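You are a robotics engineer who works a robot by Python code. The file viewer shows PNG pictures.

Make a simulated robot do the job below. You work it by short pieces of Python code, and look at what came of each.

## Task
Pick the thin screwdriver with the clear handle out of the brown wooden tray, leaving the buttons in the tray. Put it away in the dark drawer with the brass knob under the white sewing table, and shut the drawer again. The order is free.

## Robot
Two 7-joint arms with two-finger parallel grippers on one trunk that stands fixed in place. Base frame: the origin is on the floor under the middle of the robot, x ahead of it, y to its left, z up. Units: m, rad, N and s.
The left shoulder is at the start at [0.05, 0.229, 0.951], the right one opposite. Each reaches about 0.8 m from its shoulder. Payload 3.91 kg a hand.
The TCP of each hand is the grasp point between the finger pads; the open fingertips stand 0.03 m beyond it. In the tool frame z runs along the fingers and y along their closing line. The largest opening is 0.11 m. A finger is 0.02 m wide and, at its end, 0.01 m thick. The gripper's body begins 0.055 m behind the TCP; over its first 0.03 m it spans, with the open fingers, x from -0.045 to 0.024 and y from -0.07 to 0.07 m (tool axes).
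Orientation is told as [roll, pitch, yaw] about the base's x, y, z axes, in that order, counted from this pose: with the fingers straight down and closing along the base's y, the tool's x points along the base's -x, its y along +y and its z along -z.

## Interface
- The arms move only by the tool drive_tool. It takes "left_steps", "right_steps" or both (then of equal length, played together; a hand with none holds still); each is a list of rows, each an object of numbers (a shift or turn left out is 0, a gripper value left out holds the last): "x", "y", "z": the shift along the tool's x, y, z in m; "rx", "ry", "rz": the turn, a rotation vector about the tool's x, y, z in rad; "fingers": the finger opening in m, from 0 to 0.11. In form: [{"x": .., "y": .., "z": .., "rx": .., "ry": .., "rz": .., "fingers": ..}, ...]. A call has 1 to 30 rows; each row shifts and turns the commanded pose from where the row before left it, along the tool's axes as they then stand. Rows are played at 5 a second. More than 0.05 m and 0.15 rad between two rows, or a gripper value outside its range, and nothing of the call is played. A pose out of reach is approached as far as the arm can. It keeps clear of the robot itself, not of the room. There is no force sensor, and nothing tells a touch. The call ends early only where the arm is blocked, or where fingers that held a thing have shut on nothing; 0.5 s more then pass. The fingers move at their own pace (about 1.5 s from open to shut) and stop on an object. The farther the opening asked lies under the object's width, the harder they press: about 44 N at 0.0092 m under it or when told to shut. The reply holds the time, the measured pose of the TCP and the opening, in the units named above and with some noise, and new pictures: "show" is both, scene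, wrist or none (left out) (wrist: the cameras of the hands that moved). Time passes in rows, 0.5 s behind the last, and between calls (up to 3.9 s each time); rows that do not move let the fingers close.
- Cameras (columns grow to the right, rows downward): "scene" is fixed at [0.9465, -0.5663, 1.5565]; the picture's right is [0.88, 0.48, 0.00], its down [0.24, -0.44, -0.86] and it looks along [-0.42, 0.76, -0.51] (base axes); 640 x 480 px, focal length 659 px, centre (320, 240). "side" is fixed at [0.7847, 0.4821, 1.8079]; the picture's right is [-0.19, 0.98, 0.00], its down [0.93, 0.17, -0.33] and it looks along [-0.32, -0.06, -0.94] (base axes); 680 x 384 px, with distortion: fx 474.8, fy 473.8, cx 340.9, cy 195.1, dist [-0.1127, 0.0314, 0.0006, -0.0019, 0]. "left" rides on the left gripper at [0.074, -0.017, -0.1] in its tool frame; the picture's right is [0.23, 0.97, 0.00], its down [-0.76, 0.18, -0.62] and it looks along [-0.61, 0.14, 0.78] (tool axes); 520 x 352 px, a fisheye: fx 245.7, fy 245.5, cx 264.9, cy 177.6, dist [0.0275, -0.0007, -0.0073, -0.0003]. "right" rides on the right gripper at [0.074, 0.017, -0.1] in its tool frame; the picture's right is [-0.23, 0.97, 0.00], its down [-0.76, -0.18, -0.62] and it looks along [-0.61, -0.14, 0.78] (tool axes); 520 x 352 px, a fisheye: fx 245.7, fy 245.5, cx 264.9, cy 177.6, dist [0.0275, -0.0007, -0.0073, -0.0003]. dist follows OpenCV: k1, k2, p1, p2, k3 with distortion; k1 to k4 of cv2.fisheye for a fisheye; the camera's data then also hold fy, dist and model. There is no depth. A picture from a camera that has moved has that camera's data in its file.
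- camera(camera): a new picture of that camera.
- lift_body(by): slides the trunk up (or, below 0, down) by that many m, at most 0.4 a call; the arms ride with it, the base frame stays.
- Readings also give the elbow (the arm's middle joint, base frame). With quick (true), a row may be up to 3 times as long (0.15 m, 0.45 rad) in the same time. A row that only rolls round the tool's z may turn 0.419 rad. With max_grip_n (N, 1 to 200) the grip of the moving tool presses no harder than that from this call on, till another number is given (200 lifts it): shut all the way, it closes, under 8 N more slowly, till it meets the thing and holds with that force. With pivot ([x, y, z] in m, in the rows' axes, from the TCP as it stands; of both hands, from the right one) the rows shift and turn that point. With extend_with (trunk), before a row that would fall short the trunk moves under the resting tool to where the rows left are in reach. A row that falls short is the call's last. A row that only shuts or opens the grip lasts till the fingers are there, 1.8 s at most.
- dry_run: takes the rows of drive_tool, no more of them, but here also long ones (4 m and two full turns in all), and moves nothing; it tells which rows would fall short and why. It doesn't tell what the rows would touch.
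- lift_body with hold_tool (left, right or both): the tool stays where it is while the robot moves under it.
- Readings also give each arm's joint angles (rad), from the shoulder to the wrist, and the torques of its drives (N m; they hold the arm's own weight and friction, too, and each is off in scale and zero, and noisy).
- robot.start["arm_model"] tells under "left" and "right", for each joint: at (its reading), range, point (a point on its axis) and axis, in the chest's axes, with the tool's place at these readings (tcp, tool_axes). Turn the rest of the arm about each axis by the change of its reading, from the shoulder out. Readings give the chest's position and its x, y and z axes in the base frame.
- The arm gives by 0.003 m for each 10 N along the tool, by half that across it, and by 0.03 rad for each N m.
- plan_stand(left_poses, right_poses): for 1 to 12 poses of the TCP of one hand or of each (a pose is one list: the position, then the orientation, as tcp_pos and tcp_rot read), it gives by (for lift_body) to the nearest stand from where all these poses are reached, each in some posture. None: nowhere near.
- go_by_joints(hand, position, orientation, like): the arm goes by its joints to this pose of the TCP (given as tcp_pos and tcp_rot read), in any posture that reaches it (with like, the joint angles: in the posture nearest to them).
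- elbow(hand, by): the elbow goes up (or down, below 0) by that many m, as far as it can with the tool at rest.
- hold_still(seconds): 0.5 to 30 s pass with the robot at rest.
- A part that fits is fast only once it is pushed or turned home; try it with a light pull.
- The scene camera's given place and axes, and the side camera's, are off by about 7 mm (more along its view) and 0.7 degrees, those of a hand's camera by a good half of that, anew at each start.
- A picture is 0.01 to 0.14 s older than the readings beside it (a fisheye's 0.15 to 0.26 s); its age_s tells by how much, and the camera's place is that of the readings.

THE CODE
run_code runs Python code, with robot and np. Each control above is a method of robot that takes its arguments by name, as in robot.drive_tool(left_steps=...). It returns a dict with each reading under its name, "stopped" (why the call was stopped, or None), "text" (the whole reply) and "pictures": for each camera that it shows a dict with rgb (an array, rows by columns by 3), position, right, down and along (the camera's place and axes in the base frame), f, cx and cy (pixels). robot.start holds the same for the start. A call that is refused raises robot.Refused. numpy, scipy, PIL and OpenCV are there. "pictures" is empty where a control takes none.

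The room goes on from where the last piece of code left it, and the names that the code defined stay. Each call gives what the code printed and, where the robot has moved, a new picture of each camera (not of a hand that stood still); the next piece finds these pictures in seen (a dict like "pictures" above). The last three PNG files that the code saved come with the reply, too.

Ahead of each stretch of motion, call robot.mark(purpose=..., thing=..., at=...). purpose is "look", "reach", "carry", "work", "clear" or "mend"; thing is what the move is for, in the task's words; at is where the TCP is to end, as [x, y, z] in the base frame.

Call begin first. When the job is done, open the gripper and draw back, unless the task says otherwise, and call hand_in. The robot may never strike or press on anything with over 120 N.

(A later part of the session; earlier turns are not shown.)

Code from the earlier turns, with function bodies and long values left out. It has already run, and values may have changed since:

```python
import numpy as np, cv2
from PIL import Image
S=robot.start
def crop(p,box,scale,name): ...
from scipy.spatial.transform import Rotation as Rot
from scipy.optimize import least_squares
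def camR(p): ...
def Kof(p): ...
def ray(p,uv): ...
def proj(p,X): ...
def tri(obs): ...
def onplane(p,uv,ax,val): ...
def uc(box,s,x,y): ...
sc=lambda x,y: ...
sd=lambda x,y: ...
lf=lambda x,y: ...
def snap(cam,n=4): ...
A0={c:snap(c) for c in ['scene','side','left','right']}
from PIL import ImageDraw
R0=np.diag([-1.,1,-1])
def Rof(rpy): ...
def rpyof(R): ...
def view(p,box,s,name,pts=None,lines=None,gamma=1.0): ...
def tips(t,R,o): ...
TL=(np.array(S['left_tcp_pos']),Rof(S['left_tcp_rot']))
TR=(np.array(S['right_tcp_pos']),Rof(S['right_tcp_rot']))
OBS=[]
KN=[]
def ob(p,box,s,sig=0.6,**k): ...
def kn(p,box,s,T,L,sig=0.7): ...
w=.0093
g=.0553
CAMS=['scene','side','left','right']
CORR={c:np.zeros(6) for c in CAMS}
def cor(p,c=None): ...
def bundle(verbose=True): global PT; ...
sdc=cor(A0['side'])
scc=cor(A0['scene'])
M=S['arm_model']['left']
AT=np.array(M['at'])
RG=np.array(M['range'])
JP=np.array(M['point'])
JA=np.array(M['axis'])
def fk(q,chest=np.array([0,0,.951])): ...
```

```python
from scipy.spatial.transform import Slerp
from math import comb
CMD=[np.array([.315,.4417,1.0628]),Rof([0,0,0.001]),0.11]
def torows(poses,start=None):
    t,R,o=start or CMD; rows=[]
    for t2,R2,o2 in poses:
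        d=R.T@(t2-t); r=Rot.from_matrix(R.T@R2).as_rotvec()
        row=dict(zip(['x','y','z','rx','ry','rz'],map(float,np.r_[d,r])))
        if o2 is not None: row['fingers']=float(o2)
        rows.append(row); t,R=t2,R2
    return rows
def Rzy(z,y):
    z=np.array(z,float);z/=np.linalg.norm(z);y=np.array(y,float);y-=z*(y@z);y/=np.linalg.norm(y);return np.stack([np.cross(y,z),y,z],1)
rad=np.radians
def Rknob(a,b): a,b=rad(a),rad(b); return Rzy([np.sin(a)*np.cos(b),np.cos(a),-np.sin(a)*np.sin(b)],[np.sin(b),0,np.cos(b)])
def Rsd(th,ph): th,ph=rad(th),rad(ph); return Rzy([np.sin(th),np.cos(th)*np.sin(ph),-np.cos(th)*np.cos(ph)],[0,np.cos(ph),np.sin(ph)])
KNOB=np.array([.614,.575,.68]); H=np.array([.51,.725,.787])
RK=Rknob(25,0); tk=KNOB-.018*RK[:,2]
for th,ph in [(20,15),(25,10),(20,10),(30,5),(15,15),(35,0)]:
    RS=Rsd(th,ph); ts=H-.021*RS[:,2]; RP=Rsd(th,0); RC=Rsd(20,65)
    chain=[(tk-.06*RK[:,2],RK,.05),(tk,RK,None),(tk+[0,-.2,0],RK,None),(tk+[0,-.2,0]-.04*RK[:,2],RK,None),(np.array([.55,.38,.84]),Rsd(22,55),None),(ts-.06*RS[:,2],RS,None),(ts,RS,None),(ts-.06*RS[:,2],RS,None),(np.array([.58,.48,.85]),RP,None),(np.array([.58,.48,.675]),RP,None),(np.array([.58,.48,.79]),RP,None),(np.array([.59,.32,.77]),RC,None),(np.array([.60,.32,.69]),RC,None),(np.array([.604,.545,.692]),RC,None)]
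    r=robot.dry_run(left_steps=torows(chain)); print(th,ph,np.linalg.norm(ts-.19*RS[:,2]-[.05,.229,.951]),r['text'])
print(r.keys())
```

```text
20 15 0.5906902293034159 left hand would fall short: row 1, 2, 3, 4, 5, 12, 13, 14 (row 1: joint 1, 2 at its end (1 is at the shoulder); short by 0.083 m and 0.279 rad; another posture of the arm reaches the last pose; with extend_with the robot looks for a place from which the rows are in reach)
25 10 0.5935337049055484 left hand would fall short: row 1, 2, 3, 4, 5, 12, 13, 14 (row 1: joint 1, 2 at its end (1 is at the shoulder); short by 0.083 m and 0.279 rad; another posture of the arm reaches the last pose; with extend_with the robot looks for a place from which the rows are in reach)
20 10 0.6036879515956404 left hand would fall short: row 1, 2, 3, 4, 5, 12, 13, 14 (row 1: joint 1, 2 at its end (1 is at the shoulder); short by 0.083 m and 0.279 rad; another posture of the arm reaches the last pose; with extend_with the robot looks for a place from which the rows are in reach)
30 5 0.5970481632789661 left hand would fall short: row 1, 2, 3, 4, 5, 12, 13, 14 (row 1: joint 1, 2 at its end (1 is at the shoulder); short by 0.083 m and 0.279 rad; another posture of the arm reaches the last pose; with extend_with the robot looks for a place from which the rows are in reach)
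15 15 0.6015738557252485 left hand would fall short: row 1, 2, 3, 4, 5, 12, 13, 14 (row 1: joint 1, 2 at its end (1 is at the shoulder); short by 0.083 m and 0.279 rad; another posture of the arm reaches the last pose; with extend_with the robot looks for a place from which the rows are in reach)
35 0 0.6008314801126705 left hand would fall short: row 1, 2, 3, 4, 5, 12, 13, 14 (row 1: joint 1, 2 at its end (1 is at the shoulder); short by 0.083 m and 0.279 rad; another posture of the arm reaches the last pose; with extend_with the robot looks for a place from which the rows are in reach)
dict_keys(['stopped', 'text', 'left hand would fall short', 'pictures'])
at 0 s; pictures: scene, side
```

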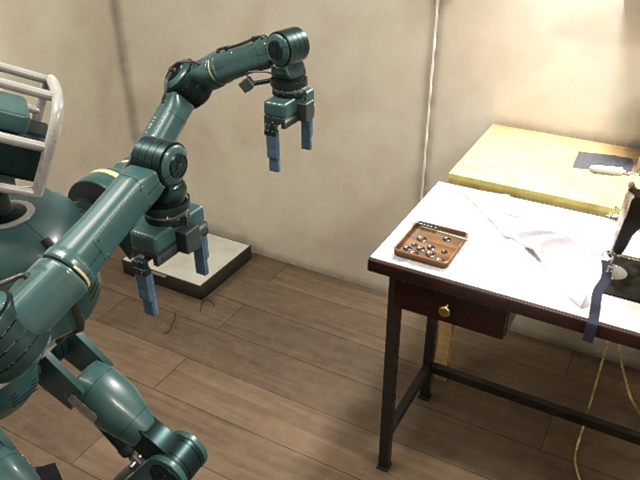

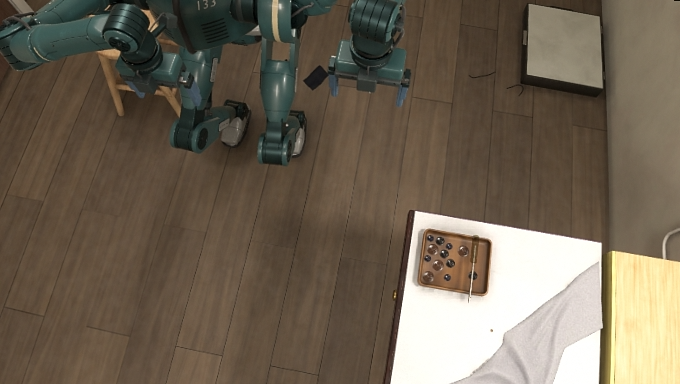

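```python
def ik(t,R,q0,wq=0.003,chest=np.array([0,0,.951])):
    def f(q):
        p,Q,_=fk(q,chest); return np.r_[p-t,.3*Rot.from_matrix(R.T@Q).as_rotvec(),wq*(q-q0)]
    s=least_squares(f,np.clip(q0,RG[:,0]+.06,RG[:,1]-.06),bounds=(RG[:,0]+.05,RG[:,1]-.05)); return s.x,np.linalg.norm(s.fun[:6])
def boxd(X,lo,hi): X=np.atleast_2d(X); return np.linalg.norm(np.maximum(0,np.maximum(np.array(lo)-X,X-np.array(hi))),axis=1)
def grid(x,y,z,n=(3,5,4)): return np.stack(np.meshgrid(*[np.linspace(*a,k) for a,k in zip((x,y,z),n)]),-1).reshape(-1,3)
def hand(o):
    return dict(tips=np.r_[grid((-.01,.01),(o/2,o/2+.01),(0,.03),(3,2,7)),grid((-.01,.01),(-o/2-.01,-o/2),(0,.03),(3,2,7))],
      fing=np.r_[grid((-.011,.011),(o/2,o/2+.016),(-.055,0),(3,2,8)),grid((-.011,.011),(-o/2-.016,-o/2),(-.055,0),(3,2,8))],
      body=np.r_[grid((-.026,.026),(-.065,.065),(-.105,-.055),(5,14,6)),grid((-.047,-.02),(-.02,.02),(-.1,-.055))],
      wrist=grid((-.04,.04),(-.04,.04),(-.23,-.105),(5,5,8)),cam=grid((.06,.11),(-.042,.005),(-.14,-.087),(5,5,5)))
TABLE=([.424,.571,.727],[1.4,1.04,.76])
pre=tk-.085*RK[:,2]+[0,0,.0]
print(pre,rpyof(RK))
rng=np.random.default_rng(0);sols=[]
for i in range(60):
    q,e=ik(pre,RK,rng.uniform(RG[:,0],RG[:,1]))
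    if e<1e-3: sols.append(q)
sols.sort(key=lambda q:np.linalg.norm(q-AT))
HP=np.concatenate(list(hand(.11).values()))
for q in sols[:25]:
    dm=9;dev=0;da=9
    for s in np.linspace(0,1,30):
        t,R,p=fk(AT+(q-AT)*s); dm=min(dm,boxd(HP@R.T+t,*TABLE).min()); da=min(da,boxd(np.linspace(p[3],p[5],6),*TABLE).min())
        u=(pre-CMD[0])/np.linalg.norm(pre-CMD[0]);v=t-CMD[0];dev=max(dev,np.linalg.norm(v-u*(u@v)))
    print(q.round(2),'elbow',p[3].round(2),'hand %.3f arm %.3f dev %.3f'%(dm,da,dev))
```

```text
[0.5705 0.4817 0.68  ] [ 1.5708  0.     -0.4363]
[ 0.79  0.72 -1.15  1.22 -0.49 -1.59  0.32] elbow [0.23 0.42 0.78] hand 0.000 arm 0.065 dev 0.267
[ 0.72  0.69 -1.03  1.22 -0.57 -1.56  0.27] elbow [0.22 0.41 0.77] hand 0.000 arm 0.065 dev 0.267
[ 0.71  0.68 -1.    1.22 -0.59 -1.56  0.26] elbow [0.22 0.41 0.77] hand 0.000 arm 0.065 dev 0.266
[ 1.07  0.75 -1.65  1.22 -0.17 -1.66  0.52] elbow [0.26 0.43 0.83] hand 0.000 arm 0.062 dev 0.265
[ 0.63  0.64 -0.84  1.22 -0.7  -1.51  0.19] elbow [0.21 0.4  0.75] hand 0.000 arm 0.065 dev 0.266
[ 0.6   0.62 -0.78  1.22 -0.74 -1.49  0.17] elbow [0.21 0.4  0.74] hand 0.000 arm 0.065 dev 0.265
[ 1.22  0.73 -1.93  1.22  0.01 -1.67  0.65] elbow [0.28 0.42 0.86] hand 0.000 arm 0.060 dev 0.261
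[ 0.49  0.48 -0.48  1.22 -0.96 -1.36  0.06] elbow [0.2  0.36 0.71] hand 0.000 arm 0.064 dev 0.264
[ 1.34 -0.35  2.16  1.22  1.87 -0.73  1.33] elbow [0.34 0.14 0.87] hand 0.000 arm 0.059 dev 0.315
[ 1.34 -0.35  2.17  1.22  1.87 -0.73  1.33] elbow [0.34 0.14 0.87] hand 0.000 arm 0.060 dev 0.315
[ 0.47  0.45 -0.42  1.22 -1.01 -1.33  0.04] elbow [0.19 0.36 0.71] hand 0.000 arm 0.064 dev 0.263
[ 0.46  0.43 -0.39  1.22 -1.03 -1.31  0.03] elbow [0.19 0.35 0.7 ] hand 0.000 arm 0.064 dev 0.263
[ 1.5  -0.21  2.52  1.22  1.54 -0.94  1.37] elbow [0.35 0.18 0.91] hand 0.000 arm 0.085 dev 0.363
[ 1.5  -0.21  2.52  1.22  1.54 -0.94  1.37] elbow [0.35 0.18 0.91] hand 0.000 arm 0.085 dev 0.363
[ 1.5  -0.21  2.52  1.22  1.54 -0.94  1.37] elbow [0.35 0.18 0.91] hand 0.000 arm 0.085 dev 0.363
[ 1.5  -0.21  2.52  1.22  1.54 -0.94  1.37] elbow [0.35 0.18 0.91] hand 0.000 arm 0.085 dev 0.363
[ 1.5  -0.21  2.52  1.22  1.54 -0.94  1.37] elbow [0.35 0.18 0.91] hand 0.000 arm 0.085 dev 0.363
[ 1.5   0.55 -2.52  1.22  0.44 -1.61  0.93] elbow [0.32 0.38 0.92] hand 0.004 arm 0.059 dev 0.253
[ 1.5   0.55 -2.52  1.22  0.44 -1.61  0.93] elbow [0.32 0.38 0.92] hand 0.004 arm 0.059 dev 0.253
[ 1.5   0.55 -2.52  1.22  0.44 -1.61  0.93] elbow [0.32 0.38 0.92] hand 0.004 arm 0.059 dev 0.253
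[ 1.5   0.55 -2.52  1.22  0.44 -1.61  0.93] elbow [0.32 0.38 0.92] hand 0.004 arm 0.059 dev 0.253
[ 0.46 -0.06  0.37  1.22 -1.72 -0.81 -0.08] elbow [0.2  0.22 0.68] hand 0.000 arm 0.049 dev 0.289
[ 0.48 -0.12  0.47  1.22 -1.83 -0.75 -0.07] elbow [0.21 0.2  0.69] hand 0.000 arm 0.047 dev 0.298
[ 0.66 -0.33  0.91  1.22  0.71  0.51 -2.95] elbow [0.24 0.14 0.72] hand 0.000 arm 0.036 dev 0.246
[ 0.75  0.7  -1.08  1.22  2.6   1.58 -2.85] elbow [0.23 0.42 0.78] hand 0.000 arm 0.065 dev 0.177
at 0 s; pictures: none, as the robot has not moved
```

```python
def bez(C,s):
    C=np.array(C,float);n=len(C)-1
    return sum(comb(n,i)*s**i*(1-s)**(n-i)*C[i] for i in range(n+1))
def sm(x): x=np.clip(x,0,1); return x*x*(3-2*x)
def path(ctrl,R2,o2=None,start=None,v=.035,w=.11,rs=(0,1),os_=(0,1),n=None,smooth_rot=False):
    t0,R1,o1=start or CMD; C=[t0]+list(ctrl); rv=Rot.from_matrix(R1.T@R2).as_rotvec()
    ss=np.linspace(0,1,400); X=np.array([bez(C,s) for s in ss])
    fr=lambda s:(sm if smooth_rot else (lambda x:np.clip(x,0,1)))((s-rs[0])/(rs[1]-rs[0]))
    c=np.r_[0,np.cumsum(np.maximum(np.linalg.norm(np.diff(X,axis=0),axis=1)/v,np.diff(fr(ss))*np.linalg.norm(rv)/w)+1e-9)]
    n=n or int(np.ceil(c[-1]+1.8)); wt=np.array([min(1,(i+1)/2.7,(n-i)/2.7) for i in range(n)]); u=np.cumsum(wt)/wt.sum()*c[-1]
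    out=[]
    for s in np.interp(u,c,ss):
        o=None if o2 is None else o1+(o2-o1)*float(np.clip((s-os_[0])/(os_[1]-os_[0]),0,1))
        out.append((bez(C,s),R1@Rot.from_rotvec(rv*fr(s)).as_matrix(),o))
    return out
for c1 in [(.33,.44,.85),(.36,.42,.75),(.30,.40,.7),(.4,.36,.85),(.32,.33,.8)]:
  for rs in [(0,1),(0,.6),(0,.35)]:
    ps=path([c1,pre-.12*RK[:,2],pre],RK,.05,rs=rs)
    r=robot.dry_run(left_steps=torows(ps)); print(c1,rs,len(ps),r['text'][:200])
```

```text
(0.33, 0.44, 0.85) (0, 1) 18 left hand would fall short: row 13, 14, 15, 16, 17, 18 (row 13: joint 1, 2 at its end (1 is at the shoulder); short by 0.007 m and 0.017 rad; another posture of the arm reaches the last pose; with ext
(0.33, 0.44, 0.85) (0, 0.6) 21 left hand would fall short: row 15, 16, 17, 18, 19 (row 15: joint 1, 2 at its end (1 is at the shoulder); short by 0.005 m and 0.017 rad; another posture of the arm reaches the last pose; with extend_
(0.33, 0.44, 0.85) (0, 0.35) 25 left hand would fall short: row 19, 20, 21, 22, 23 (row 19: joint 1, 2, 6 at its end (1 is at the shoulder); short by 0.013 m and 0.0 rad; another posture of the arm reaches the last pose; with extend
(0.36, 0.42, 0.75) (0, 1) 19 left hand would fall short: row 14, 15, 16, 17, 18, 19 (row 14: joint 1, 2 at its end (1 is at the shoulder); short by 0.019 m and 0.087 rad; another posture of the arm reaches the last pose; with ext
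(0.36, 0.42, 0.75) (0, 0.6) 21 left hand would fall short: row 15, 16, 17, 18, 19 (row 15: joint 1, 2 at its end (1 is at the shoulder); short by 0.017 m and 0.105 rad; another posture of the arm reaches the last pose; with extend_
(0.36, 0.42, 0.75) (0, 0.35) 24 left hand would fall short: row 16, 18, 19, 20, 21, 22 (row 16: joint 2, 6 at its end (1 is at the shoulder); short by 0.005 m and 0.017 rad; another posture of the arm reaches the last pose; with ext
(0.3, 0.4, 0.7) (0, 1) 20 left hand would fall short: row 15, 16, 17, 18, 19, 20 (row 15: joint 1, 2 at its end (1 is at the shoulder); short by 0.027 m and 0.105 rad; another posture of the arm reaches the last pose; with ext
(0.3, 0.4, 0.7) (0, 0.6) 22 left hand would fall short: row 15, 16, 17, 18, 19, 20 (row 15: joint 1, 2 at its end (1 is at the shoulder); short by 0.017 m and 0.087 rad; another posture of the arm reaches the last pose; with ext
(0.3, 0.4, 0.7) (0, 0.35) 25 left hand would fall short: row 16, 17, 19, 20, 21, 22 (row 16: joint 2, 6 at its end (1 is at the shoulder); short by 0.011 m and 0.087 rad; another posture of the arm reaches the last pose; with ext
(0.4, 0.36, 0.85) (0, 1) 19 left hand would fall short: row 14, 15, 16, 17, 18, 19 (row 14: joint 1, 2 at its end (1 is at the shoulder); short by 0.021 m and 0.087 rad; another posture of the arm reaches the last pose; with ext
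(0.4, 0.36, 0.85) (0, 0.6) 21 left hand would fall short: row 15, 16, 17, 18, 19 (row 15: joint 1, 2 at its end (1 is at the shoulder); short by 0.016 m and 0.087 rad; another posture of the arm reaches the last pose; with extend_
(0.4, 0.36, 0.85) (0, 0.35) 25 left hand would fall short: row 16, 19, 20, 21, 22, 23 (row 16: joint 2, 6 at its end (1 is at the shoulder); short by 0.008 m and 0.052 rad; another posture of the arm reaches the last pose; with ext
(0.32, 0.33, 0.8) (0, 1) 19 left hand would fall short: row 14, 15, 16, 17, 18, 19 (row 14: joint 1, 2 at its end (1 is at the shoulder); short by 0.023 m and 0.087 rad; another posture of the arm reaches the last pose; with ext
(0.32, 0.33, 0.8) (0, 0.6) 22 left hand would fall short: row 15, 16, 17, 18, 19, 20 (row 15: joint 1, 2 at its end (1 is at the shoulder); short by 0.017 m and 0.087 rad; another posture of the arm reaches the last pose; with ext
(0.32, 0.33, 0.8) (0, 0.35) 25 left hand would fall short: row 15, 16, 19, 20, 21, 22, 23 (row 15: joint 2, 6 at its end (1 is at the shoulder); short by 0.011 m and 0.087 rad; another posture of the arm reaches the last pose; with
at 0 s; pictures: scene, side
```

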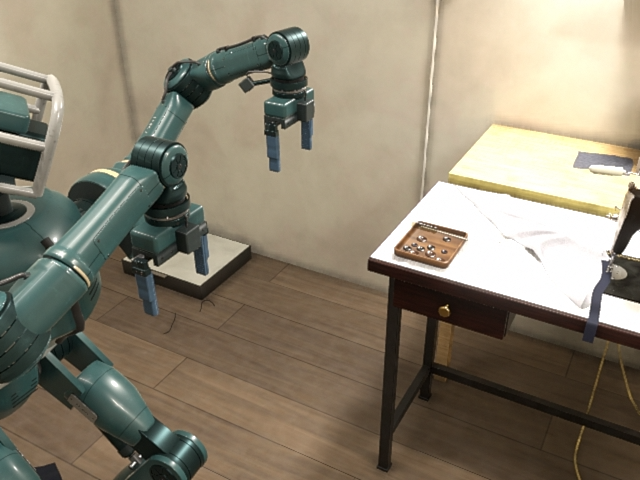

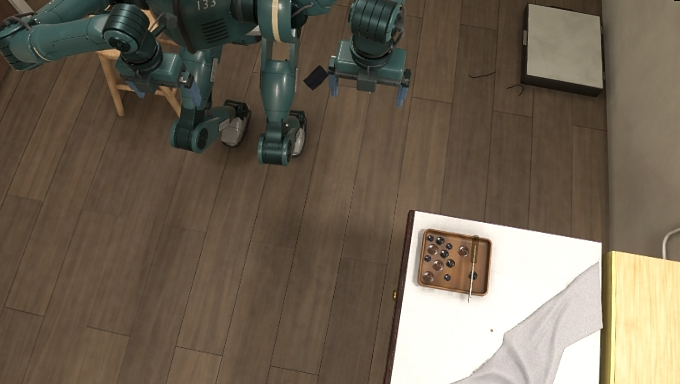

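```python
def ang(A,B): return np.linalg.norm(Rot.from_matrix(A.T@B).as_rotvec())
def evalq(q,n=12):
    F=[fk(AT+(q-AT)*s) for s in np.linspace(0,1,n)]
    T=np.array([f[0] for f in F]); L=np.linalg.norm(np.diff(T,axis=0),axis=1).sum()+np.linalg.norm(pre-T[-1])
    Aa=sum(ang(F[i][1],F[i+1][1]) for i in range(n-1))+ang(F[-1][1],RK)
    return F,T,L,Aa
from scipy.optimize import minimize
for j2max in [1.2,1.05,.9]:
    def cost(q):
        F,T,L,Aa=evalq(q,8)
        return L+.15*Aa+20*np.sum(np.maximum(0,.92-T[:,2])**2)+20*np.sum(np.maximum(0,T[:,1]-.52)**2)
    b=[(a+.1,c-.06) for a,c in RG]; b[1]=(0,j2max)
    s=minimize(cost,np.array([.3,j2max,-.5,1.7,.8,-1.6,.3]),bounds=b,method='L-BFGS-B',options=dict(maxiter=60))
    F,T,L,Aa=evalq(s.x,8); print(j2max,s.x.round(2),L,Aa)
    for f in F: print('   ',f[0].round(3),f[1][:,2].round(2),'elbow',f[2][3].round(2))
```

```text
1.2 [ 0.1   1.2   0.47  2.25  0.64 -1.91 -0.25] 0.4855043047380162 1.7732732889650449
    [0.315 0.442 1.063] [ 0.  0. -1.] elbow [0.04 0.48 1.13]
    [0.325 0.468 1.024] [ 0.02  0.11 -0.99] elbow [0.05 0.5  1.1 ]
    [0.336 0.487 0.991] [ 0.08  0.21 -0.97] elbow [0.05 0.52 1.06]
    [0.348 0.501 0.962] [ 0.15  0.31 -0.94] elbow [0.06 0.53 1.02]
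    [0.361 0.509 0.941] [ 0.25  0.39 -0.89] elbow [0.07 0.54 0.97]
    [0.371 0.513 0.927] [ 0.34  0.46 -0.82] elbow [0.07 0.54 0.93]
    [0.377 0.514 0.919] [ 0.44  0.53 -0.73] elbow [0.07 0.53 0.89]
    [0.377 0.513 0.918] [ 0.51  0.6  -0.62] elbow [0.08 0.52 0.85]
1.05 [ 0.2   1.05  0.45  2.23  0.53 -1.91 -0.41] 0.48945190425981466 1.8220296356272043
    [0.315 0.442 1.063] [ 0.  0. -1.] elbow [0.04 0.48 1.13]
    [0.325 0.472 1.024] [ 0.04  0.1  -0.99] elbow [0.05 0.51 1.09]
    [0.338 0.494 0.989] [ 0.11  0.2  -0.97] elbow [0.05 0.52 1.05]
    [0.352 0.509 0.96 ] [ 0.2   0.28 -0.94] elbow [0.06 0.54 1.  ]
    [0.367 0.517 0.938] [ 0.3   0.36 -0.88] elbow [0.07 0.54 0.95]
    [0.379 0.521 0.925] [ 0.41  0.43 -0.8 ] elbow [0.08 0.53 0.9 ]
    [0.387 0.521 0.918] [ 0.5   0.5  -0.71] elbow [0.09 0.52 0.85]
    [0.386 0.519 0.916] [ 0.56  0.57 -0.6 ] elbow [0.1  0.5  0.81]
0.9 [ 0.29  0.9   0.46  2.23  0.43 -1.91 -0.57] 0.49202772925324156 1.8901456154911416
    [0.315 0.442 1.063] [ 0.  0. -1.] elbow [0.04 0.48 1.13]
    [0.325 0.475 1.023] [ 0.06  0.09 -0.99] elbow [0.05 0.51 1.08]
    [0.34  0.498 0.987] [ 0.14  0.18 -0.97] elbow [0.05 0.53 1.03]
    [0.357 0.513 0.957] [ 0.25  0.26 -0.93] elbow [0.06 0.54 0.98]
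    [0.374 0.52  0.936] [ 0.36  0.33 -0.87] elbow [0.08 0.54 0.92]
    [0.388 0.522 0.923] [ 0.47  0.4  -0.79] elbow [0.09 0.53 0.87]
    [0.396 0.521 0.917] [ 0.56  0.47 -0.69] elbow [0.1  0.51 0.82]
    [0.394 0.519 0.915] [ 0.6   0.54 -0.58] elbow [0.12 0.48 0.78]
at 0 s; pictures: none, as the robot has not moved
```

```python
def cost(q):
    F,T,L,Aa=evalq(q,8)
    return L+.15*Aa+20*np.sum(np.maximum(0,.89-T[:,2])**2)+20*np.sum(np.maximum(0,T[:,1]-.49)**2)+30*max(0,T[-1,1]-.43)**2
b=[(a+.25,c-.25) for a,c in RG]; b[1]=(0.75,.95)
s=minimize(cost,np.array([.3,.9,.3,2.0,.4,-1.7,-.3]),bounds=b,method='L-BFGS-B',options=dict(maxiter=80))
qm=s.x; F,T,L,Aa=evalq(qm,10); print(qm.round(2),L,Aa)
for f in F: print('   ',f[0].round(3),f[1][:,2].round(2),'elbow',f[2][3].round(2),'wrist',f[2][5].round(2),'clear %.3f'%boxd(HP@f[1].T+f[0],*TABLE).min())
tm,Rm,_=fk(qm)
ps=path([pre-.09*RK[:,2],pre],RK,.05,start=(tm,Rm,.11),os_=(0,.7)); q=qm
for t,R,o in ps:
    q,e=ik(t,R,q); print(t.round(3),q.round(2),round(e,4),'clear %.3f'%boxd(np.concatenate(list(hand(o).values()))@R.T+t,*TABLE).min())
```

```text
[ 0.16  0.95  0.5   2.26  0.87 -1.76 -0.19] 0.48223593436756684 2.183722132882704
    [0.315 0.442 1.063] [ 0.  0. -1.] elbow [0.04 0.48 1.13] wrist [0.32 0.44 1.25] clear 0.297
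    [0.325 0.458 1.029] [ 0.04  0.03 -1.  ] elbow [0.05 0.5  1.1 ] wrist [0.32 0.45 1.22] clear 0.260
    [0.336 0.468 0.996] [ 0.09  0.06 -0.99] elbow [0.05 0.52 1.06] wrist [0.32 0.46 1.19] clear 0.225
    [0.348 0.474 0.967] [ 0.16  0.08 -0.98] elbow [0.06 0.53 1.02] wrist [0.32 0.46 1.15] clear 0.195
    [0.361 0.475 0.941] [ 0.25  0.1  -0.96] elbow [0.06 0.54 0.98] wrist [0.31 0.46 1.12] clear 0.170
    [0.374 0.472 0.92 ] [ 0.34  0.11 -0.93] elbow [0.07 0.54 0.94] wrist [0.31 0.45 1.1 ] clear 0.150
    [0.386 0.467 0.903] [ 0.44  0.13 -0.89] elbow [0.08 0.53 0.9 ] wrist [0.3  0.44 1.07] clear 0.137
    [0.397 0.46  0.892] [ 0.53  0.14 -0.83] elbow [0.08 0.52 0.86] wrist [0.3  0.43 1.05] clear 0.132
    [0.405 0.453 0.886] [ 0.63  0.16 -0.76] elbow [0.09 0.51 0.82] wrist [0.29 0.42 1.03] clear 0.134
    [0.409 0.446 0.883] [ 0.71  0.18 -0.68] elbow [0.1  0.49 0.78] wrist [0.27 0.41 1.01] clear 0.138
[0.415 0.444 0.873] [ 0.15  0.95  0.45  2.27  0.81 -1.73 -0.18] 0.0 clear 0.132
[0.428 0.44  0.853] [ 0.13  0.94  0.35  2.27  0.69 -1.68 -0.15] 0.0 clear 0.120
[0.445 0.435 0.826] [ 0.14  0.93  0.19  2.25  0.51 -1.62 -0.11] 0.0 clear 0.106
[0.462 0.431 0.799] [ 0.18  0.91  0.03  2.2   0.32 -1.59 -0.08] 0.0 clear 0.096
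[0.479 0.43  0.774] [ 0.22  0.87 -0.12  2.13  0.14 -1.56 -0.07] 0.0 clear 0.091
[0.495 0.43  0.753] [ 0.26  0.82 -0.24  2.05 -0.03 -1.54 -0.05] 0.0 clear 0.090
[0.509 0.431 0.734] [ 0.3   0.77 -0.34  1.95 -0.18 -1.52 -0.04] 0.0 clear 0.091
[0.522 0.435 0.717] [ 0.34  0.73 -0.42  1.84 -0.31 -1.51 -0.02] 0.0 clear 0.091
[0.534 0.44  0.704] [ 0.38  0.7  -0.49  1.73 -0.43 -1.49  0.01] 0.0 clear 0.088
[0.545 0.448 0.694] [ 0.43  0.66 -0.55  1.61 -0.54 -1.48  0.03] 0.0 clear 0.084
[0.554 0.457 0.686] [ 0.47  0.63 -0.6   1.49 -0.63 -1.47  0.06] 0.0 clear 0.078
[0.563 0.468 0.682] [ 0.51  0.6  -0.64  1.36 -0.72 -1.46  0.09] 0.0 clear 0.070
[0.568 0.477 0.68 ] [ 0.54  0.59 -0.67  1.27 -0.78 -1.45  0.12] 0.0 clear 0.063
[0.57  0.482 0.68 ] [ 0.56  0.58 -0.68  1.22 -0.81 -1.45  0.13] 0.0 clear 0.059
at 0 s; pictures: none, as the robot has not moved
```

```python
robot.mark(purpose="reach",thing="brass knob of the dark drawer",at=[float(x) for x in tk])
r=robot.go_by_joints(hand='left',position=[float(x) for x in tm],orientation=[float(x) for x in rpyof(Rm)],like=[float(x) for x in qm])
print(r['text'])
CMD[:]=[tm,Rm,.11]
ps=path([pre-.09*RK[:,2],pre],RK,.05,os_=(0,.7))
print(robot.dry_run(left_steps=torows(ps))['text'])
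for th,ph in [(20,15),(25,10),(25,15),(30,5)]:
    RS=Rsd(th,ph); ts=H-.021*RS[:,2]; RP=Rsd(th,0); RC=Rsd(20,65)
    chain=[(tk-.06*RK[:,2],RK,.05),(tk,RK,None),(tk+[0,-.2,0],RK,None),(tk+[0,-.2,0]-.04*RK[:,2],RK,None),(np.array([.55,.38,.84]),Rsd(22,55),None),(ts-.06*RS[:,2],RS,None),(ts,RS,None),(ts-.06*RS[:,2],RS,None),(np.array([.58,.48,.85]),RP,None),(np.array([.58,.48,.675]),RP,None),(np.array([.58,.48,.79]),RP,None),(np.array([.59,.32,.77]),RC,None),(np.array([.60,.32,.69]),RC,None),(np.array([.604,.545,.692]),RC,None)]
    print(th,ph,robot.dry_run(left_steps=torows(chain))['text'])
```

```text
t: 2.2
left_tcp_pos: [0.4089, 0.4458, 0.8835]
left_tcp_rot: [0.569, -0.627, -0.576]
left_opening: 0.1099
left_joint angles: [-0.36, 1.271, 0.773, 2.264, 1.049, -1.428, 0.045]
left_joint torques: [4.28, 10.34, 5.54, 0.53, -0.5, 0.53, -0.1]
left_elbow: [0.0357, 0.5302, 0.8749]
right_tcp_pos: [0.3494, 0.045, 1.0025]
right_tcp_rot: [0.003, 0.0, 0.0]
right_opening: 0.1103
right_joint angles: [1.967, 0.073, -1.23, 1.51, -1.169, 1.936, -1.56]
right_joint torques: [12.74, 1.83, 5.35, -2.1, 0.08, 0.1, 0.08]
right_elbow: [0.3351, -0.2333, 1.0787]
trunk travel left (down, up): [-0.171, 0.332]
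chest position: [0.0004, -0.0002, 0.9524]
chest axes: [[1.0, 0.0, 0.0001], [0.0, 1.0, -0.0001], [-0.0001, 0.0001, 1.0]]
left hand would fall short: row 9, 10, 11, 12, 13, 14 (row 9: joint 1, 2 at its end (1 is at the shoulder); short by 0.01 m and 0.052 rad; another posture of the arm reaches the last pose; with extend_with the robot looks for a place from which the rows are in reach)
20 15 every row is in reach
25 10 every row is in reach
25 15 every row is in reach
30 5 every row is in reach
at 2 s; pictures: scene, left, side
```

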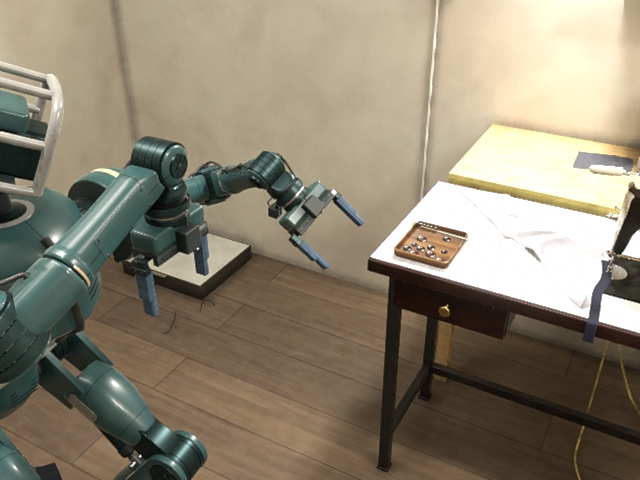

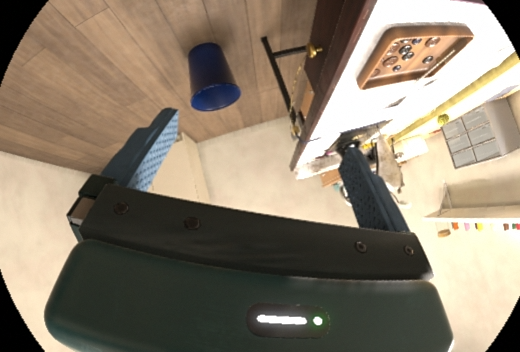

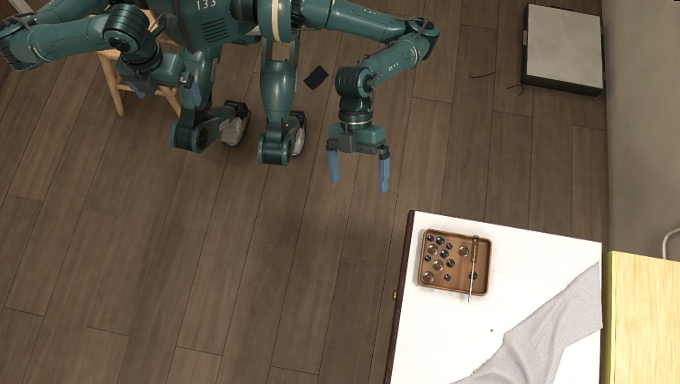

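```python
def Tof(r): return (np.array(r['left_tcp_pos']),Rof(r['left_tcp_rot']))
T1=Tof(r); A1={c:snap(c) for c in ['scene','side','left']}
for nm,cs in [('straight',[pre]),('b.03',[pre-.03*RK[:,2],pre]),('b.06',[pre-.06*RK[:,2],pre]),('fwd',[(.50,.43,.78),pre]),('fwd2',[(.54,.43,.76),pre]),('down',[(.46,.45,.72),pre])]:
  for rs in [(0,1),(0,.75),(0,.5),(.2,1)]:
    ps=path(cs,RK,.05,rs=rs,os_=(0,.7))
    print(nm,rs,len(ps),robot.dry_run(left_steps=torows(ps))['text'][:90])
view(A1['left'],(290,0,490,110),7,'a.png',gamma=.8)
view(cor(A1['scene']),(270,170,380,280),9,'b.png',tips(*T1,.11))
view(cor(A1['side']),(315,120,405,200),11,'c.png',tips(*T1,.11))
```

```text
straight (0, 1) 13 left hand would fall short: row 10, 11, 12, 13 (row 10: joint 1, 2 at its end (1 is at the
straight (0, 0.75) 15 left hand would fall short: row 11, 12, 13, 14, 15 (row 11: joint 1, 2 at its end (1 is at
straight (0, 0.5) 17 left hand would fall short: row 13, 14, 15, 16, 17 (row 13: joint 1, 2 at its end (1 is at
straight (0.2, 1) 15 left hand would fall short: row 11, 12, 13, 14, 15 (row 11: joint 1, 2 at its end (1 is at
b.03 (0, 1) 14 left hand would fall short: row 9, 10, 11, 12, 13 (row 9: joint 1, 2 at its end (1 is at t
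b.03 (0, 0.75) 14 left hand would fall short: row 10, 11, 12, 13, 14 (row 10: joint 1, 2 at its end (1 is at
b.03 (0, 0.5) 15 left hand would fall short: row 11, 12, 13, 14, 15 (row 11: joint 1, 2 at its end (1 is at
b.03 (0.2, 1) 16 left hand would fall short: row 11, 12, 13, 14, 15 (row 11: joint 1, 2 at its end (1 is at
b.06 (0, 1) 14 left hand would fall short: row 9, 10, 11, 12, 13, 14 (row 9: joint 1, 2 at its end (1 is 
b.06 (0, 0.75) 14 left hand would fall short: row 9, 10, 11, 12, 13, 14 (row 9: joint 1, 2 at its end (1 is 
b.06 (0, 0.5) 16 left hand would fall short: row 11, 12, 13, 14, 15, 16 (row 11: joint 1, 2 at its end (1 i
b.06 (0.2, 1) 16 left hand would fall short: row 11, 12, 13, 14, 15, 16 (row 11: joint 1, 2 at its end (1 i
fwd (0, 1) 13 left hand would fall short: row 10, 11, 12, 13 (row 10: joint 1, 2 at its end (1 is at the
fwd (0, 0.75) 15 left hand would fall short: row 11, 12, 13, 14, 15 (row 11: joint 1, 2 at its end (1 is at
fwd (0, 0.5) 17 left hand would fall short: row 13, 14, 15, 16, 17 (row 13: joint 1, 2 at its end (1 is at
fwd (0.2, 1) 15 left hand would fall short: row 11, 12, 13, 14, 15 (row 11: joint 1, 2 at its end (1 is at
fwd2 (0, 1) 13 left hand would fall short: row 9, 10, 11, 12, 13 (row 9: joint 1, 2 at its end (1 is at t
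fwd2 (0, 0.75) 15 left hand would fall short: row 11, 12, 13, 14, 15 (row 11: joint 1, 2 at its end (1 is at
fwd2 (0, 0.5) 17 left hand would fall short: row 13, 14, 15, 16, 17 (row 13: joint 1, 2 at its end (1 is at
fwd2 (0.2, 1) 15 left hand would fall short: row 11, 12, 13, 14, 15 (row 11: joint 1, 2 at its end (1 is at
down (0, 1) 13 left hand would fall short: row 9, 10, 11, 12, 13 (row 9: joint 1, 2 at its end (1 is at t
down (0, 0.75) 15 left hand would fall short: row 11, 12, 13, 14, 15 (row 11: joint 1, 2 at its end (1 is at
down (0, 0.5) 17 left hand would fall short: row 12, 13, 14, 15, 16, 17 (row 12: joint 1, 2 at its end (1 i
down (0.2, 1) 15 left hand would fall short: row 11, 12, 13, 14, 15 (row 11: joint 1, 2 at its end (1 is at
at 2 s; pictures: scene, side, a.png, b.png, c.png
```

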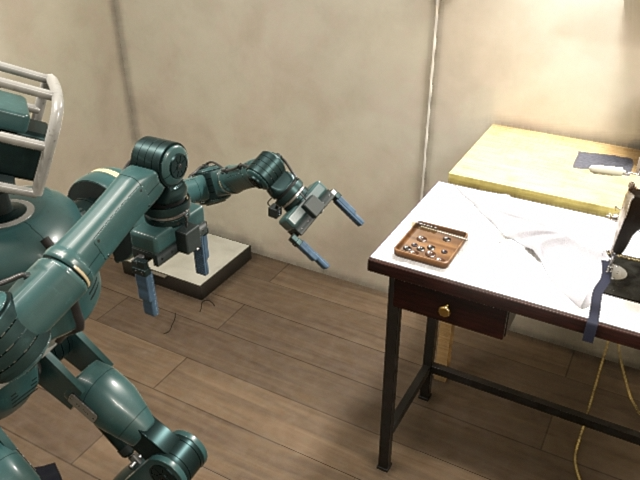

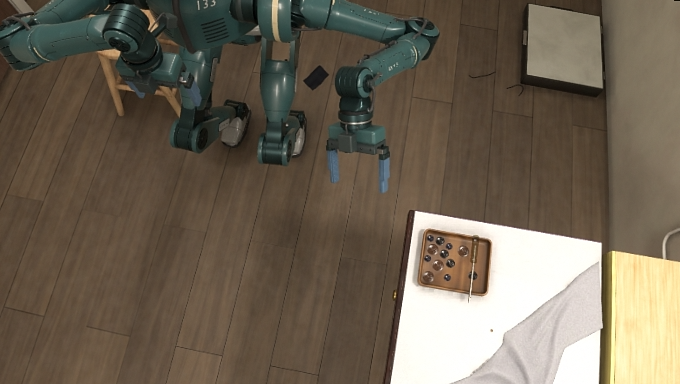

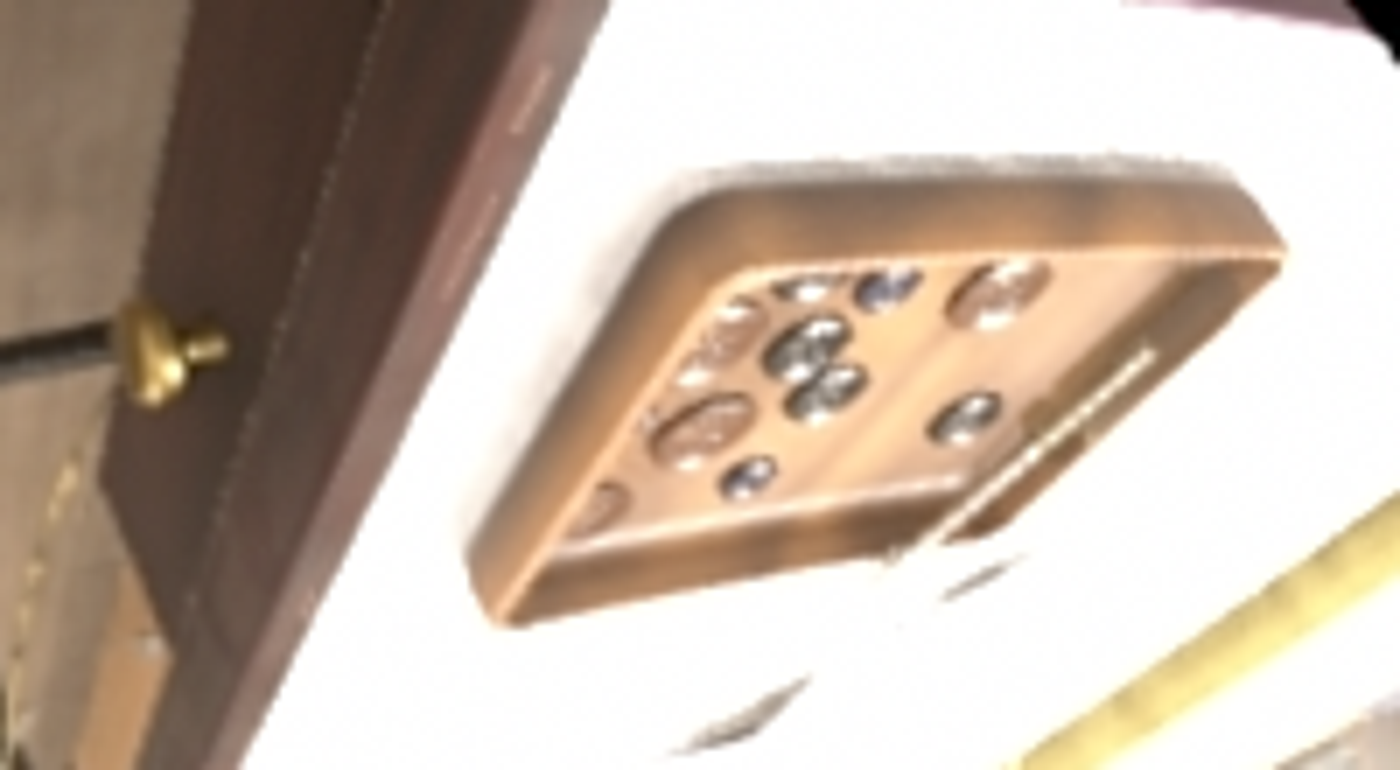

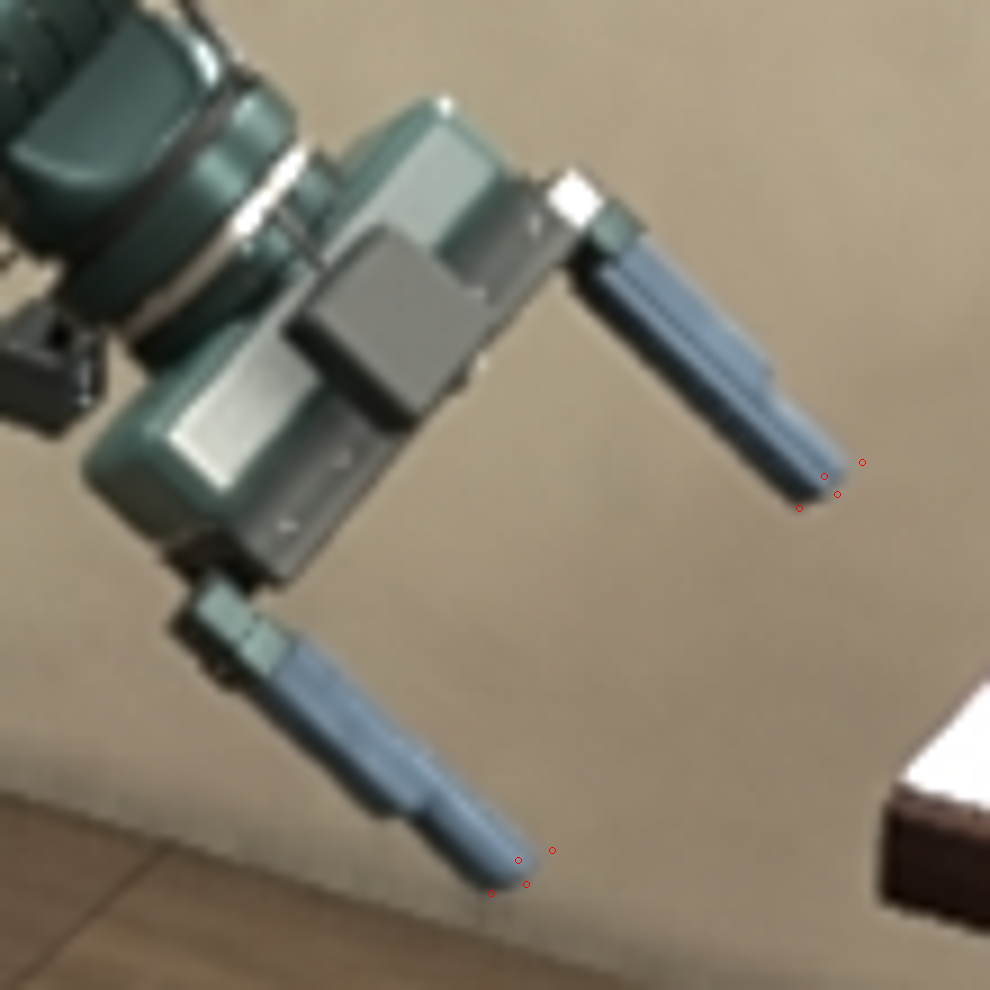

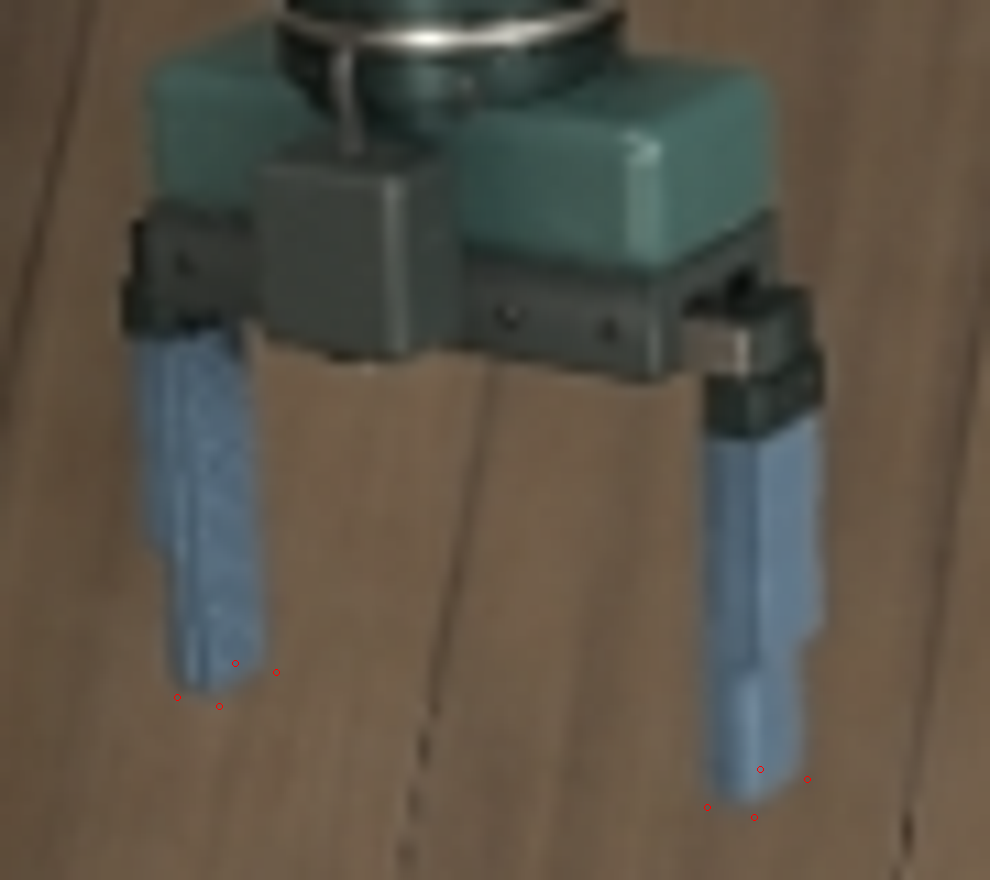

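```python
ob(A1['left'],(290,0),7,b1=(748,477),b3=(702,431),b5=(998,292),b6=(965,419),dr=(99,478))
ob(A1['left'],(290,0),7,sig=1,knob=(143,352))
bundle()
qc=np.array(r['left_joint angles'])
for n in (7,8,9,10):
    rv=Rot.from_matrix(Rm.T@RK).as_rotvec()
    ps=[(tm+(pre-tm)*s,Rm@Rot.from_rotvec(rv*s).as_matrix(),.05) for s in np.arange(1,n+1)/n]
    print(n,np.linalg.norm(rv)/n,robot.dry_run(left_steps=torows(ps))['text'][:90])
print(robot.dry_run(left_steps=torows([(pre,RK,.05)]))['text'][:90])
sols.sort(key=lambda q:np.linalg.norm(q-qc))
for q in sols[:12]:
    dm=9;dev=0;da=9
    for s in np.linspace(0,1,30):
        t,R,p=fk(qc+(q-qc)*s); dm=min(dm,boxd(HP@R.T+t,*TABLE).min()); da=min(da,boxd(np.linspace(p[3],p[5],6),*TABLE).min())
        u=(pre-CMD[0])/np.linalg.norm(pre-CMD[0]);v=t-CMD[0];dev=max(dev,np.linalg.norm(v-u*(u@v)))
    print(q.round(2),'elbow',p[3].round(2),'hand %.3f arm %.3f dev %.3f'%(dm,da,dev))
```

```text
res left b1 [-0.   1.3]
  res left b3 [0.3 1.2]
  res side tip [-0.  -4.7]
  res left dr [-0.4 -2.9]
  res left knob [-0.7 -2.6]
  res kn left [1.9 1.1]
  res kn left [1.7 0.5]
{'scene': array([-0.0035, -0.0044, -0.0055, -0.0107, -0.0052, -0.0049]), 'side': array([-0.0007, -0.0011,  0.0073,  0.0029, -0.0008,  0.0027]), 'left': array([-0.001 ,  0.0008, -0.0045, -0.0054,  0.0118, -0.008 ]), 'right': array([-0.0004,  0.0005,  0.0023, -0.0078,  0.0038, -0.0003])}
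b1 [0.5685 0.6751 0.7726] [0.0014 0.0014 0.0014]
b2 [0.4865 0.628  0.7702] [0.0015 0.0015 0.0025]
b3 [0.5454 0.6513 0.772 ] [0.0014 0.0013 0.0012]
b4 [0.5741 0.6339 0.7682] [0.0017 0.0016 0.0025]
b5 [0.5039 0.7037 0.7717] [0.0014 0.0016 0.0013]
b6 [0.5555 0.7306 0.7729] [0.0015 0.0017 0.0014]
butt [0.4691 0.7239 0.7923] [0.0017 0.0021 0.0025]
c1 [0.4264 0.5851 0.7619] [0.0013 0.0013 0.0017]
c2 [0.4245 1.0283 0.7622] [0.0019 0.0032 0.0019]
dl [0.4876 0.5933 0.6426] [0.0016 0.002  0.0019]
dr [0.7445 0.5967 0.6435] [0.0019 0.0019 0.0019]
f_a [0.4513 0.6509 0.0009] [0.0031 0.0032 0.0019]
f_b [0.483  0.6519 0.0009] [0.0032 0.0033 0.0019]
f_c [0.4506 0.9772 0.0005] [0.0034 0.004  0.0019]
f_j1 [ 0.8552  0.2346 -0.0002] [0.0044 0.0034 0.002 ]
f_j2 [0.8555 0.5973 0.0001] [0.0046 0.0037 0.002 ]
f_j3 [0.8502 0.7664 0.0004] [0.0046 0.0044 0.002 ]
knob [0.6146 0.5754 0.6859] [0.0015 0.0014 0.0017]
tip [0.6086 0.7222 0.7881] [0.0027 0.0076 0.005 ]
7 0.172707952419517 every row is in reach
8 0.15111945836707738 every row is in reach
9 0.13432840743740213 every row is in reach
10 0.1208955666936619 every row is in reach
every row is in reach
[ 0.49  0.48 -0.48  1.22 -0.96 -1.36  0.06] elbow [0.2  0.36 0.71] hand 0.000 arm 0.121 dev 0.161
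[ 0.6   0.62 -0.78  1.22 -0.74 -1.49  0.17] elbow [0.21 0.4  0.74] hand 0.000 arm 0.136 dev 0.136
[ 0.47  0.45 -0.42  1.22 -1.01 -1.33  0.04] elbow [0.19 0.36 0.71] hand 0.000 arm 0.118 dev 0.166
[ 0.63  0.64 -0.84  1.22 -0.7  -1.51  0.19] elbow [0.21 0.4  0.75] hand 0.000 arm 0.139 dev 0.132
[ 0.46  0.43 -0.39  1.22 -1.03 -1.31  0.03] elbow [0.19 0.35 0.7 ] hand 0.000 arm 0.116 dev 0.169
[ 0.71  0.68 -1.    1.22 -0.59 -1.56  0.26] elbow [0.22 0.41 0.77] hand 0.000 arm 0.147 dev 0.121
[ 0.72  0.69 -1.03  1.22 -0.57 -1.56  0.27] elbow [0.22 0.41 0.77] hand 0.000 arm 0.149 dev 0.120
[ 0.79  0.72 -1.15  1.22 -0.49 -1.59  0.32] elbow [0.23 0.42 0.78] hand 0.000 arm 0.155 dev 0.112
[ 1.07  0.75 -1.65  1.22 -0.17 -1.66  0.52] elbow [0.26 0.43 0.83] hand 0.003 arm 0.178 dev 0.107
[ 1.34 -0.35  2.16  1.22  1.87 -0.73  1.33] elbow [0.34 0.14 0.87] hand 0.000 arm 0.131 dev 0.311
[ 1.34 -0.35  2.17  1.22  1.87 -0.73  1.33] elbow [0.34 0.14 0.87] hand 0.000 arm 0.131 dev 0.311
[ 0.46 -0.06  0.37  1.22 -1.72 -0.81 -0.08] elbow [0.2  0.22 0.68] hand 0.000 arm 0.091 dev 0.256
at 2 s; pictures: scene, side
```

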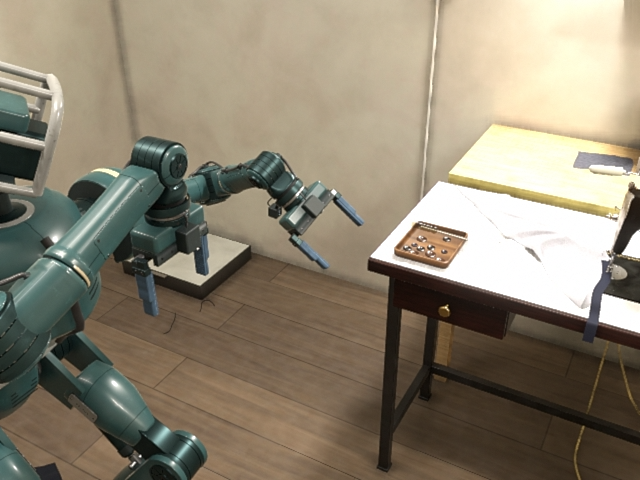

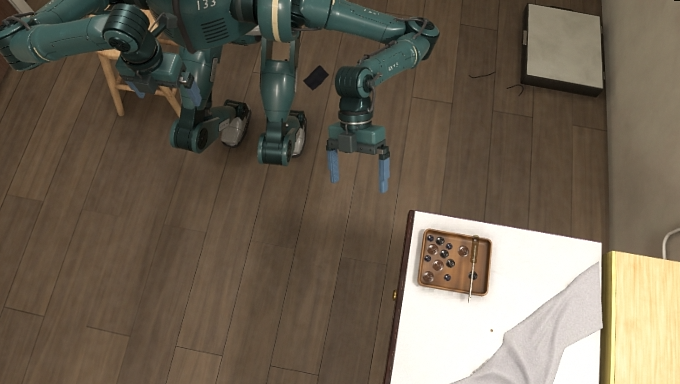

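```python
def clr(ps,boxes,o=None):
    out=[]
    for t,R,oo in ps:
        hp=hand(o if o is not None else (oo if oo is not None else CMD[2]))
        out.append(min((round(float(boxd(v@R.T+t,*b).min()),3),k,bn) for k,v in hp.items() for bn,b in boxes.items()))
    return out
pre=tk-.075*RK[:,2]+[0,0,.002]
for nm,C in [('s',[tm,pre]),('b',[tm,(.50,.43,.76),pre]),('c',[tm,(.51,.44,.76),pre]),('d',[tm,(.48,.44,.74),pre])]:
  for wt in ([1]*8+[.7,.4,.15],[1]*9+[.7,.4,.15],[1]*10+[.7,.4,.15]):
    ss=np.cumsum(wt)/np.sum(wt)
    ps=[(bez(C,s),Rm@Rot.from_rotvec(rv*s).as_matrix(),.05) for s in ss]
    print(nm,len(wt),robot.dry_run(left_steps=torows(ps))['text'][:60],min(clr(ps,{'t':TABLE})),min(clr(ps,{'t':TABLE},.11)))
for p,T in((A0['left'],TL),(A1['left'],T1),(A1['left'],(tm,Rm))): print(T[1].T@(p['position']-T[0]),T[1].T@p['along'],T[1].T@p['right'])
print(fk(qc,np.array(r['chest position']))[0],T1[0],Rot.from_matrix(fk(qc)[1].T@T1[1]).as_rotvec())
```

```text
s 11 every row is in reach (0.049, 'tips', 't') (0.047, 'tips', 't')
s 12 every row is in reach (0.049, 'tips', 't') (0.046, 'tips', 't')
s 13 every row is in reach (0.049, 'tips', 't') (0.046, 'tips', 't')
b 11 every row is in reach (0.05, 'tips', 't') (0.049, 'tips', 't')
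b 12 every row is in reach (0.05, 'tips', 't') (0.049, 'tips', 't')
b 13 every row is in reach (0.05, 'tips', 't') (0.049, 'tips', 't')
c 11 every row is in reach (0.05, 'tips', 't') (0.049, 'tips', 't')
c 12 every row is in reach (0.05, 'tips', 't') (0.049, 'tips', 't')
c 13 every row is in reach (0.05, 'tips', 't') (0.049, 'tips', 't')
d 11 every row is in reach (0.05, 'tips', 't') (0.049, 'tips', 't')
d 12 every row is in reach (0.05, 'tips', 't') (0.049, 'tips', 't')
d 13 every row is in reach (0.05, 'tips', 't') (0.049, 'tips', 't')
[ 0.0737 -0.0175 -0.1009] [-0.6055  0.1399  0.7835] [0.2264 0.9742 0.001 ]
[ 0.073  -0.0166 -0.1009] [-0.6081  0.1408  0.7813] [ 0.2251  0.9744 -0.0005]
[ 0.0729 -0.0168 -0.1015] [-0.607   0.1431  0.7817] [0.2299 0.9733 0.0004]
[0.4096 0.4454 0.8839] [0.4089 0.4458 0.8835] [-0.0006  0.0006 -0.0028]
at 2 s; pictures: scene, side
```

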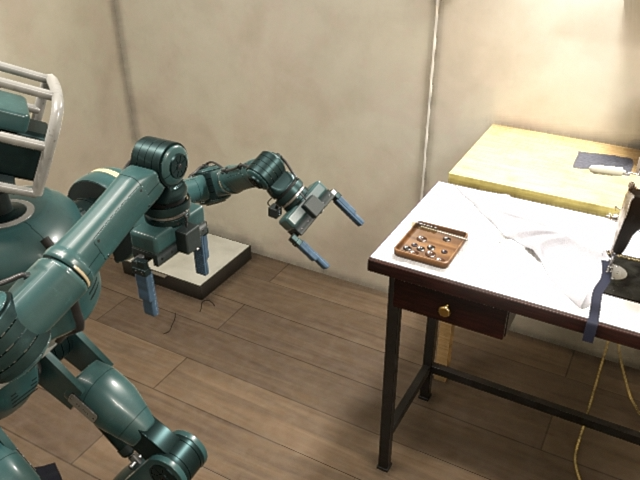

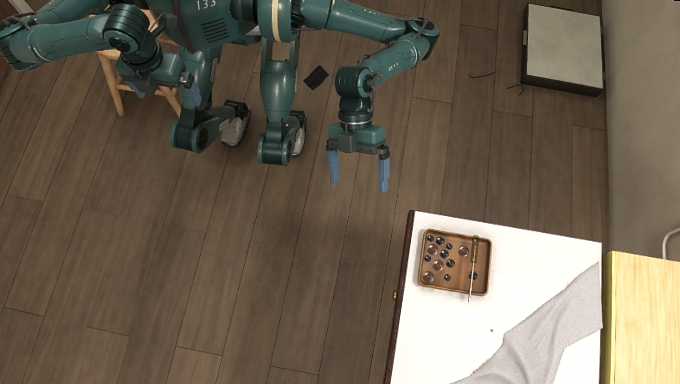

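```python
def go(ps,check=True,**kw):
    global r
    rows=torows(ps)
    if check:
        d=robot.dry_run(left_steps=rows)['text']
        if 'every row' not in d: print('NOT RUN',d); return False
    r=robot.drive_tool(left_steps=rows,**kw)
    os_=[p[2] for p in ps if p[2] is not None]
    CMD[:]=[ps[-1][0],ps[-1][1],os_[-1] if os_ else CMD[2]]
    t,R=Tof(r)
    print('t',r['t'],'stopped',r['stopped'],'pos',t,'err',t-CMD[0],'rot err',Rot.from_matrix(CMD[1].T@R).as_rotvec(),'open',r['left_opening'])
    print(' q',r['left_joint angles'],'tau',r['left_joint torques'],'elbow',r['left_elbow'],'chest',r['chest position'])
    extra=[l for l in r['text'].splitlines() if not l.startswith(('t:','left_','right_','trunk','chest'))]
    if extra: print(extra)
    return r['stopped'] is None and np.linalg.norm(t-CMD[0])<.006
wt=[.9]+[1]*8+[.7,.4,.15]; ss=np.cumsum(wt)/np.sum(wt)
ps=[(bez([tm,(.50,.43,.76),pre],s),Rm@Rot.from_rotvec(rv*s).as_matrix(),.05) for s in ss]
go(ps)
T2=Tof(r); A2={c:snap(c) for c in ['scene','side','left']}
view(cor(A2['left']),(160,30,400,220),5,'a.png',np.r_[tips(*T2,r['left_opening']),[KNOB]],gamma=.7)
view(cor(A2['scene']),(390,260,520,370),8,'b.png',tips(*T2,r['left_opening']),gamma=.7)
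view(cor(A2['side']),(320,250,420,330),10,'c.png',tips(*T2,r['left_opening']))
```

```text
t 5.7 stopped None pos [0.5765 0.4897 0.6811] err [ 0.0018 -0.001  -0.0009] rot err [-0.0062  0.0013  0.    ] open 0.0503
 q [0.637, 0.632, -0.822, 1.182, -0.712, -1.477, 0.197] tau [11.94, 5.6, 4.12, 3.77, -0.92, -0.31, -0.12] elbow [0.2161, 0.3984, 0.7501] chest [0.0004, 0.0009, 0.9511]
["left joints allow a turn about the tool's z of: [3.491, -2.967]"]
at 6 s; pictures: scene, left, side, a.png, b.png, c.png
```

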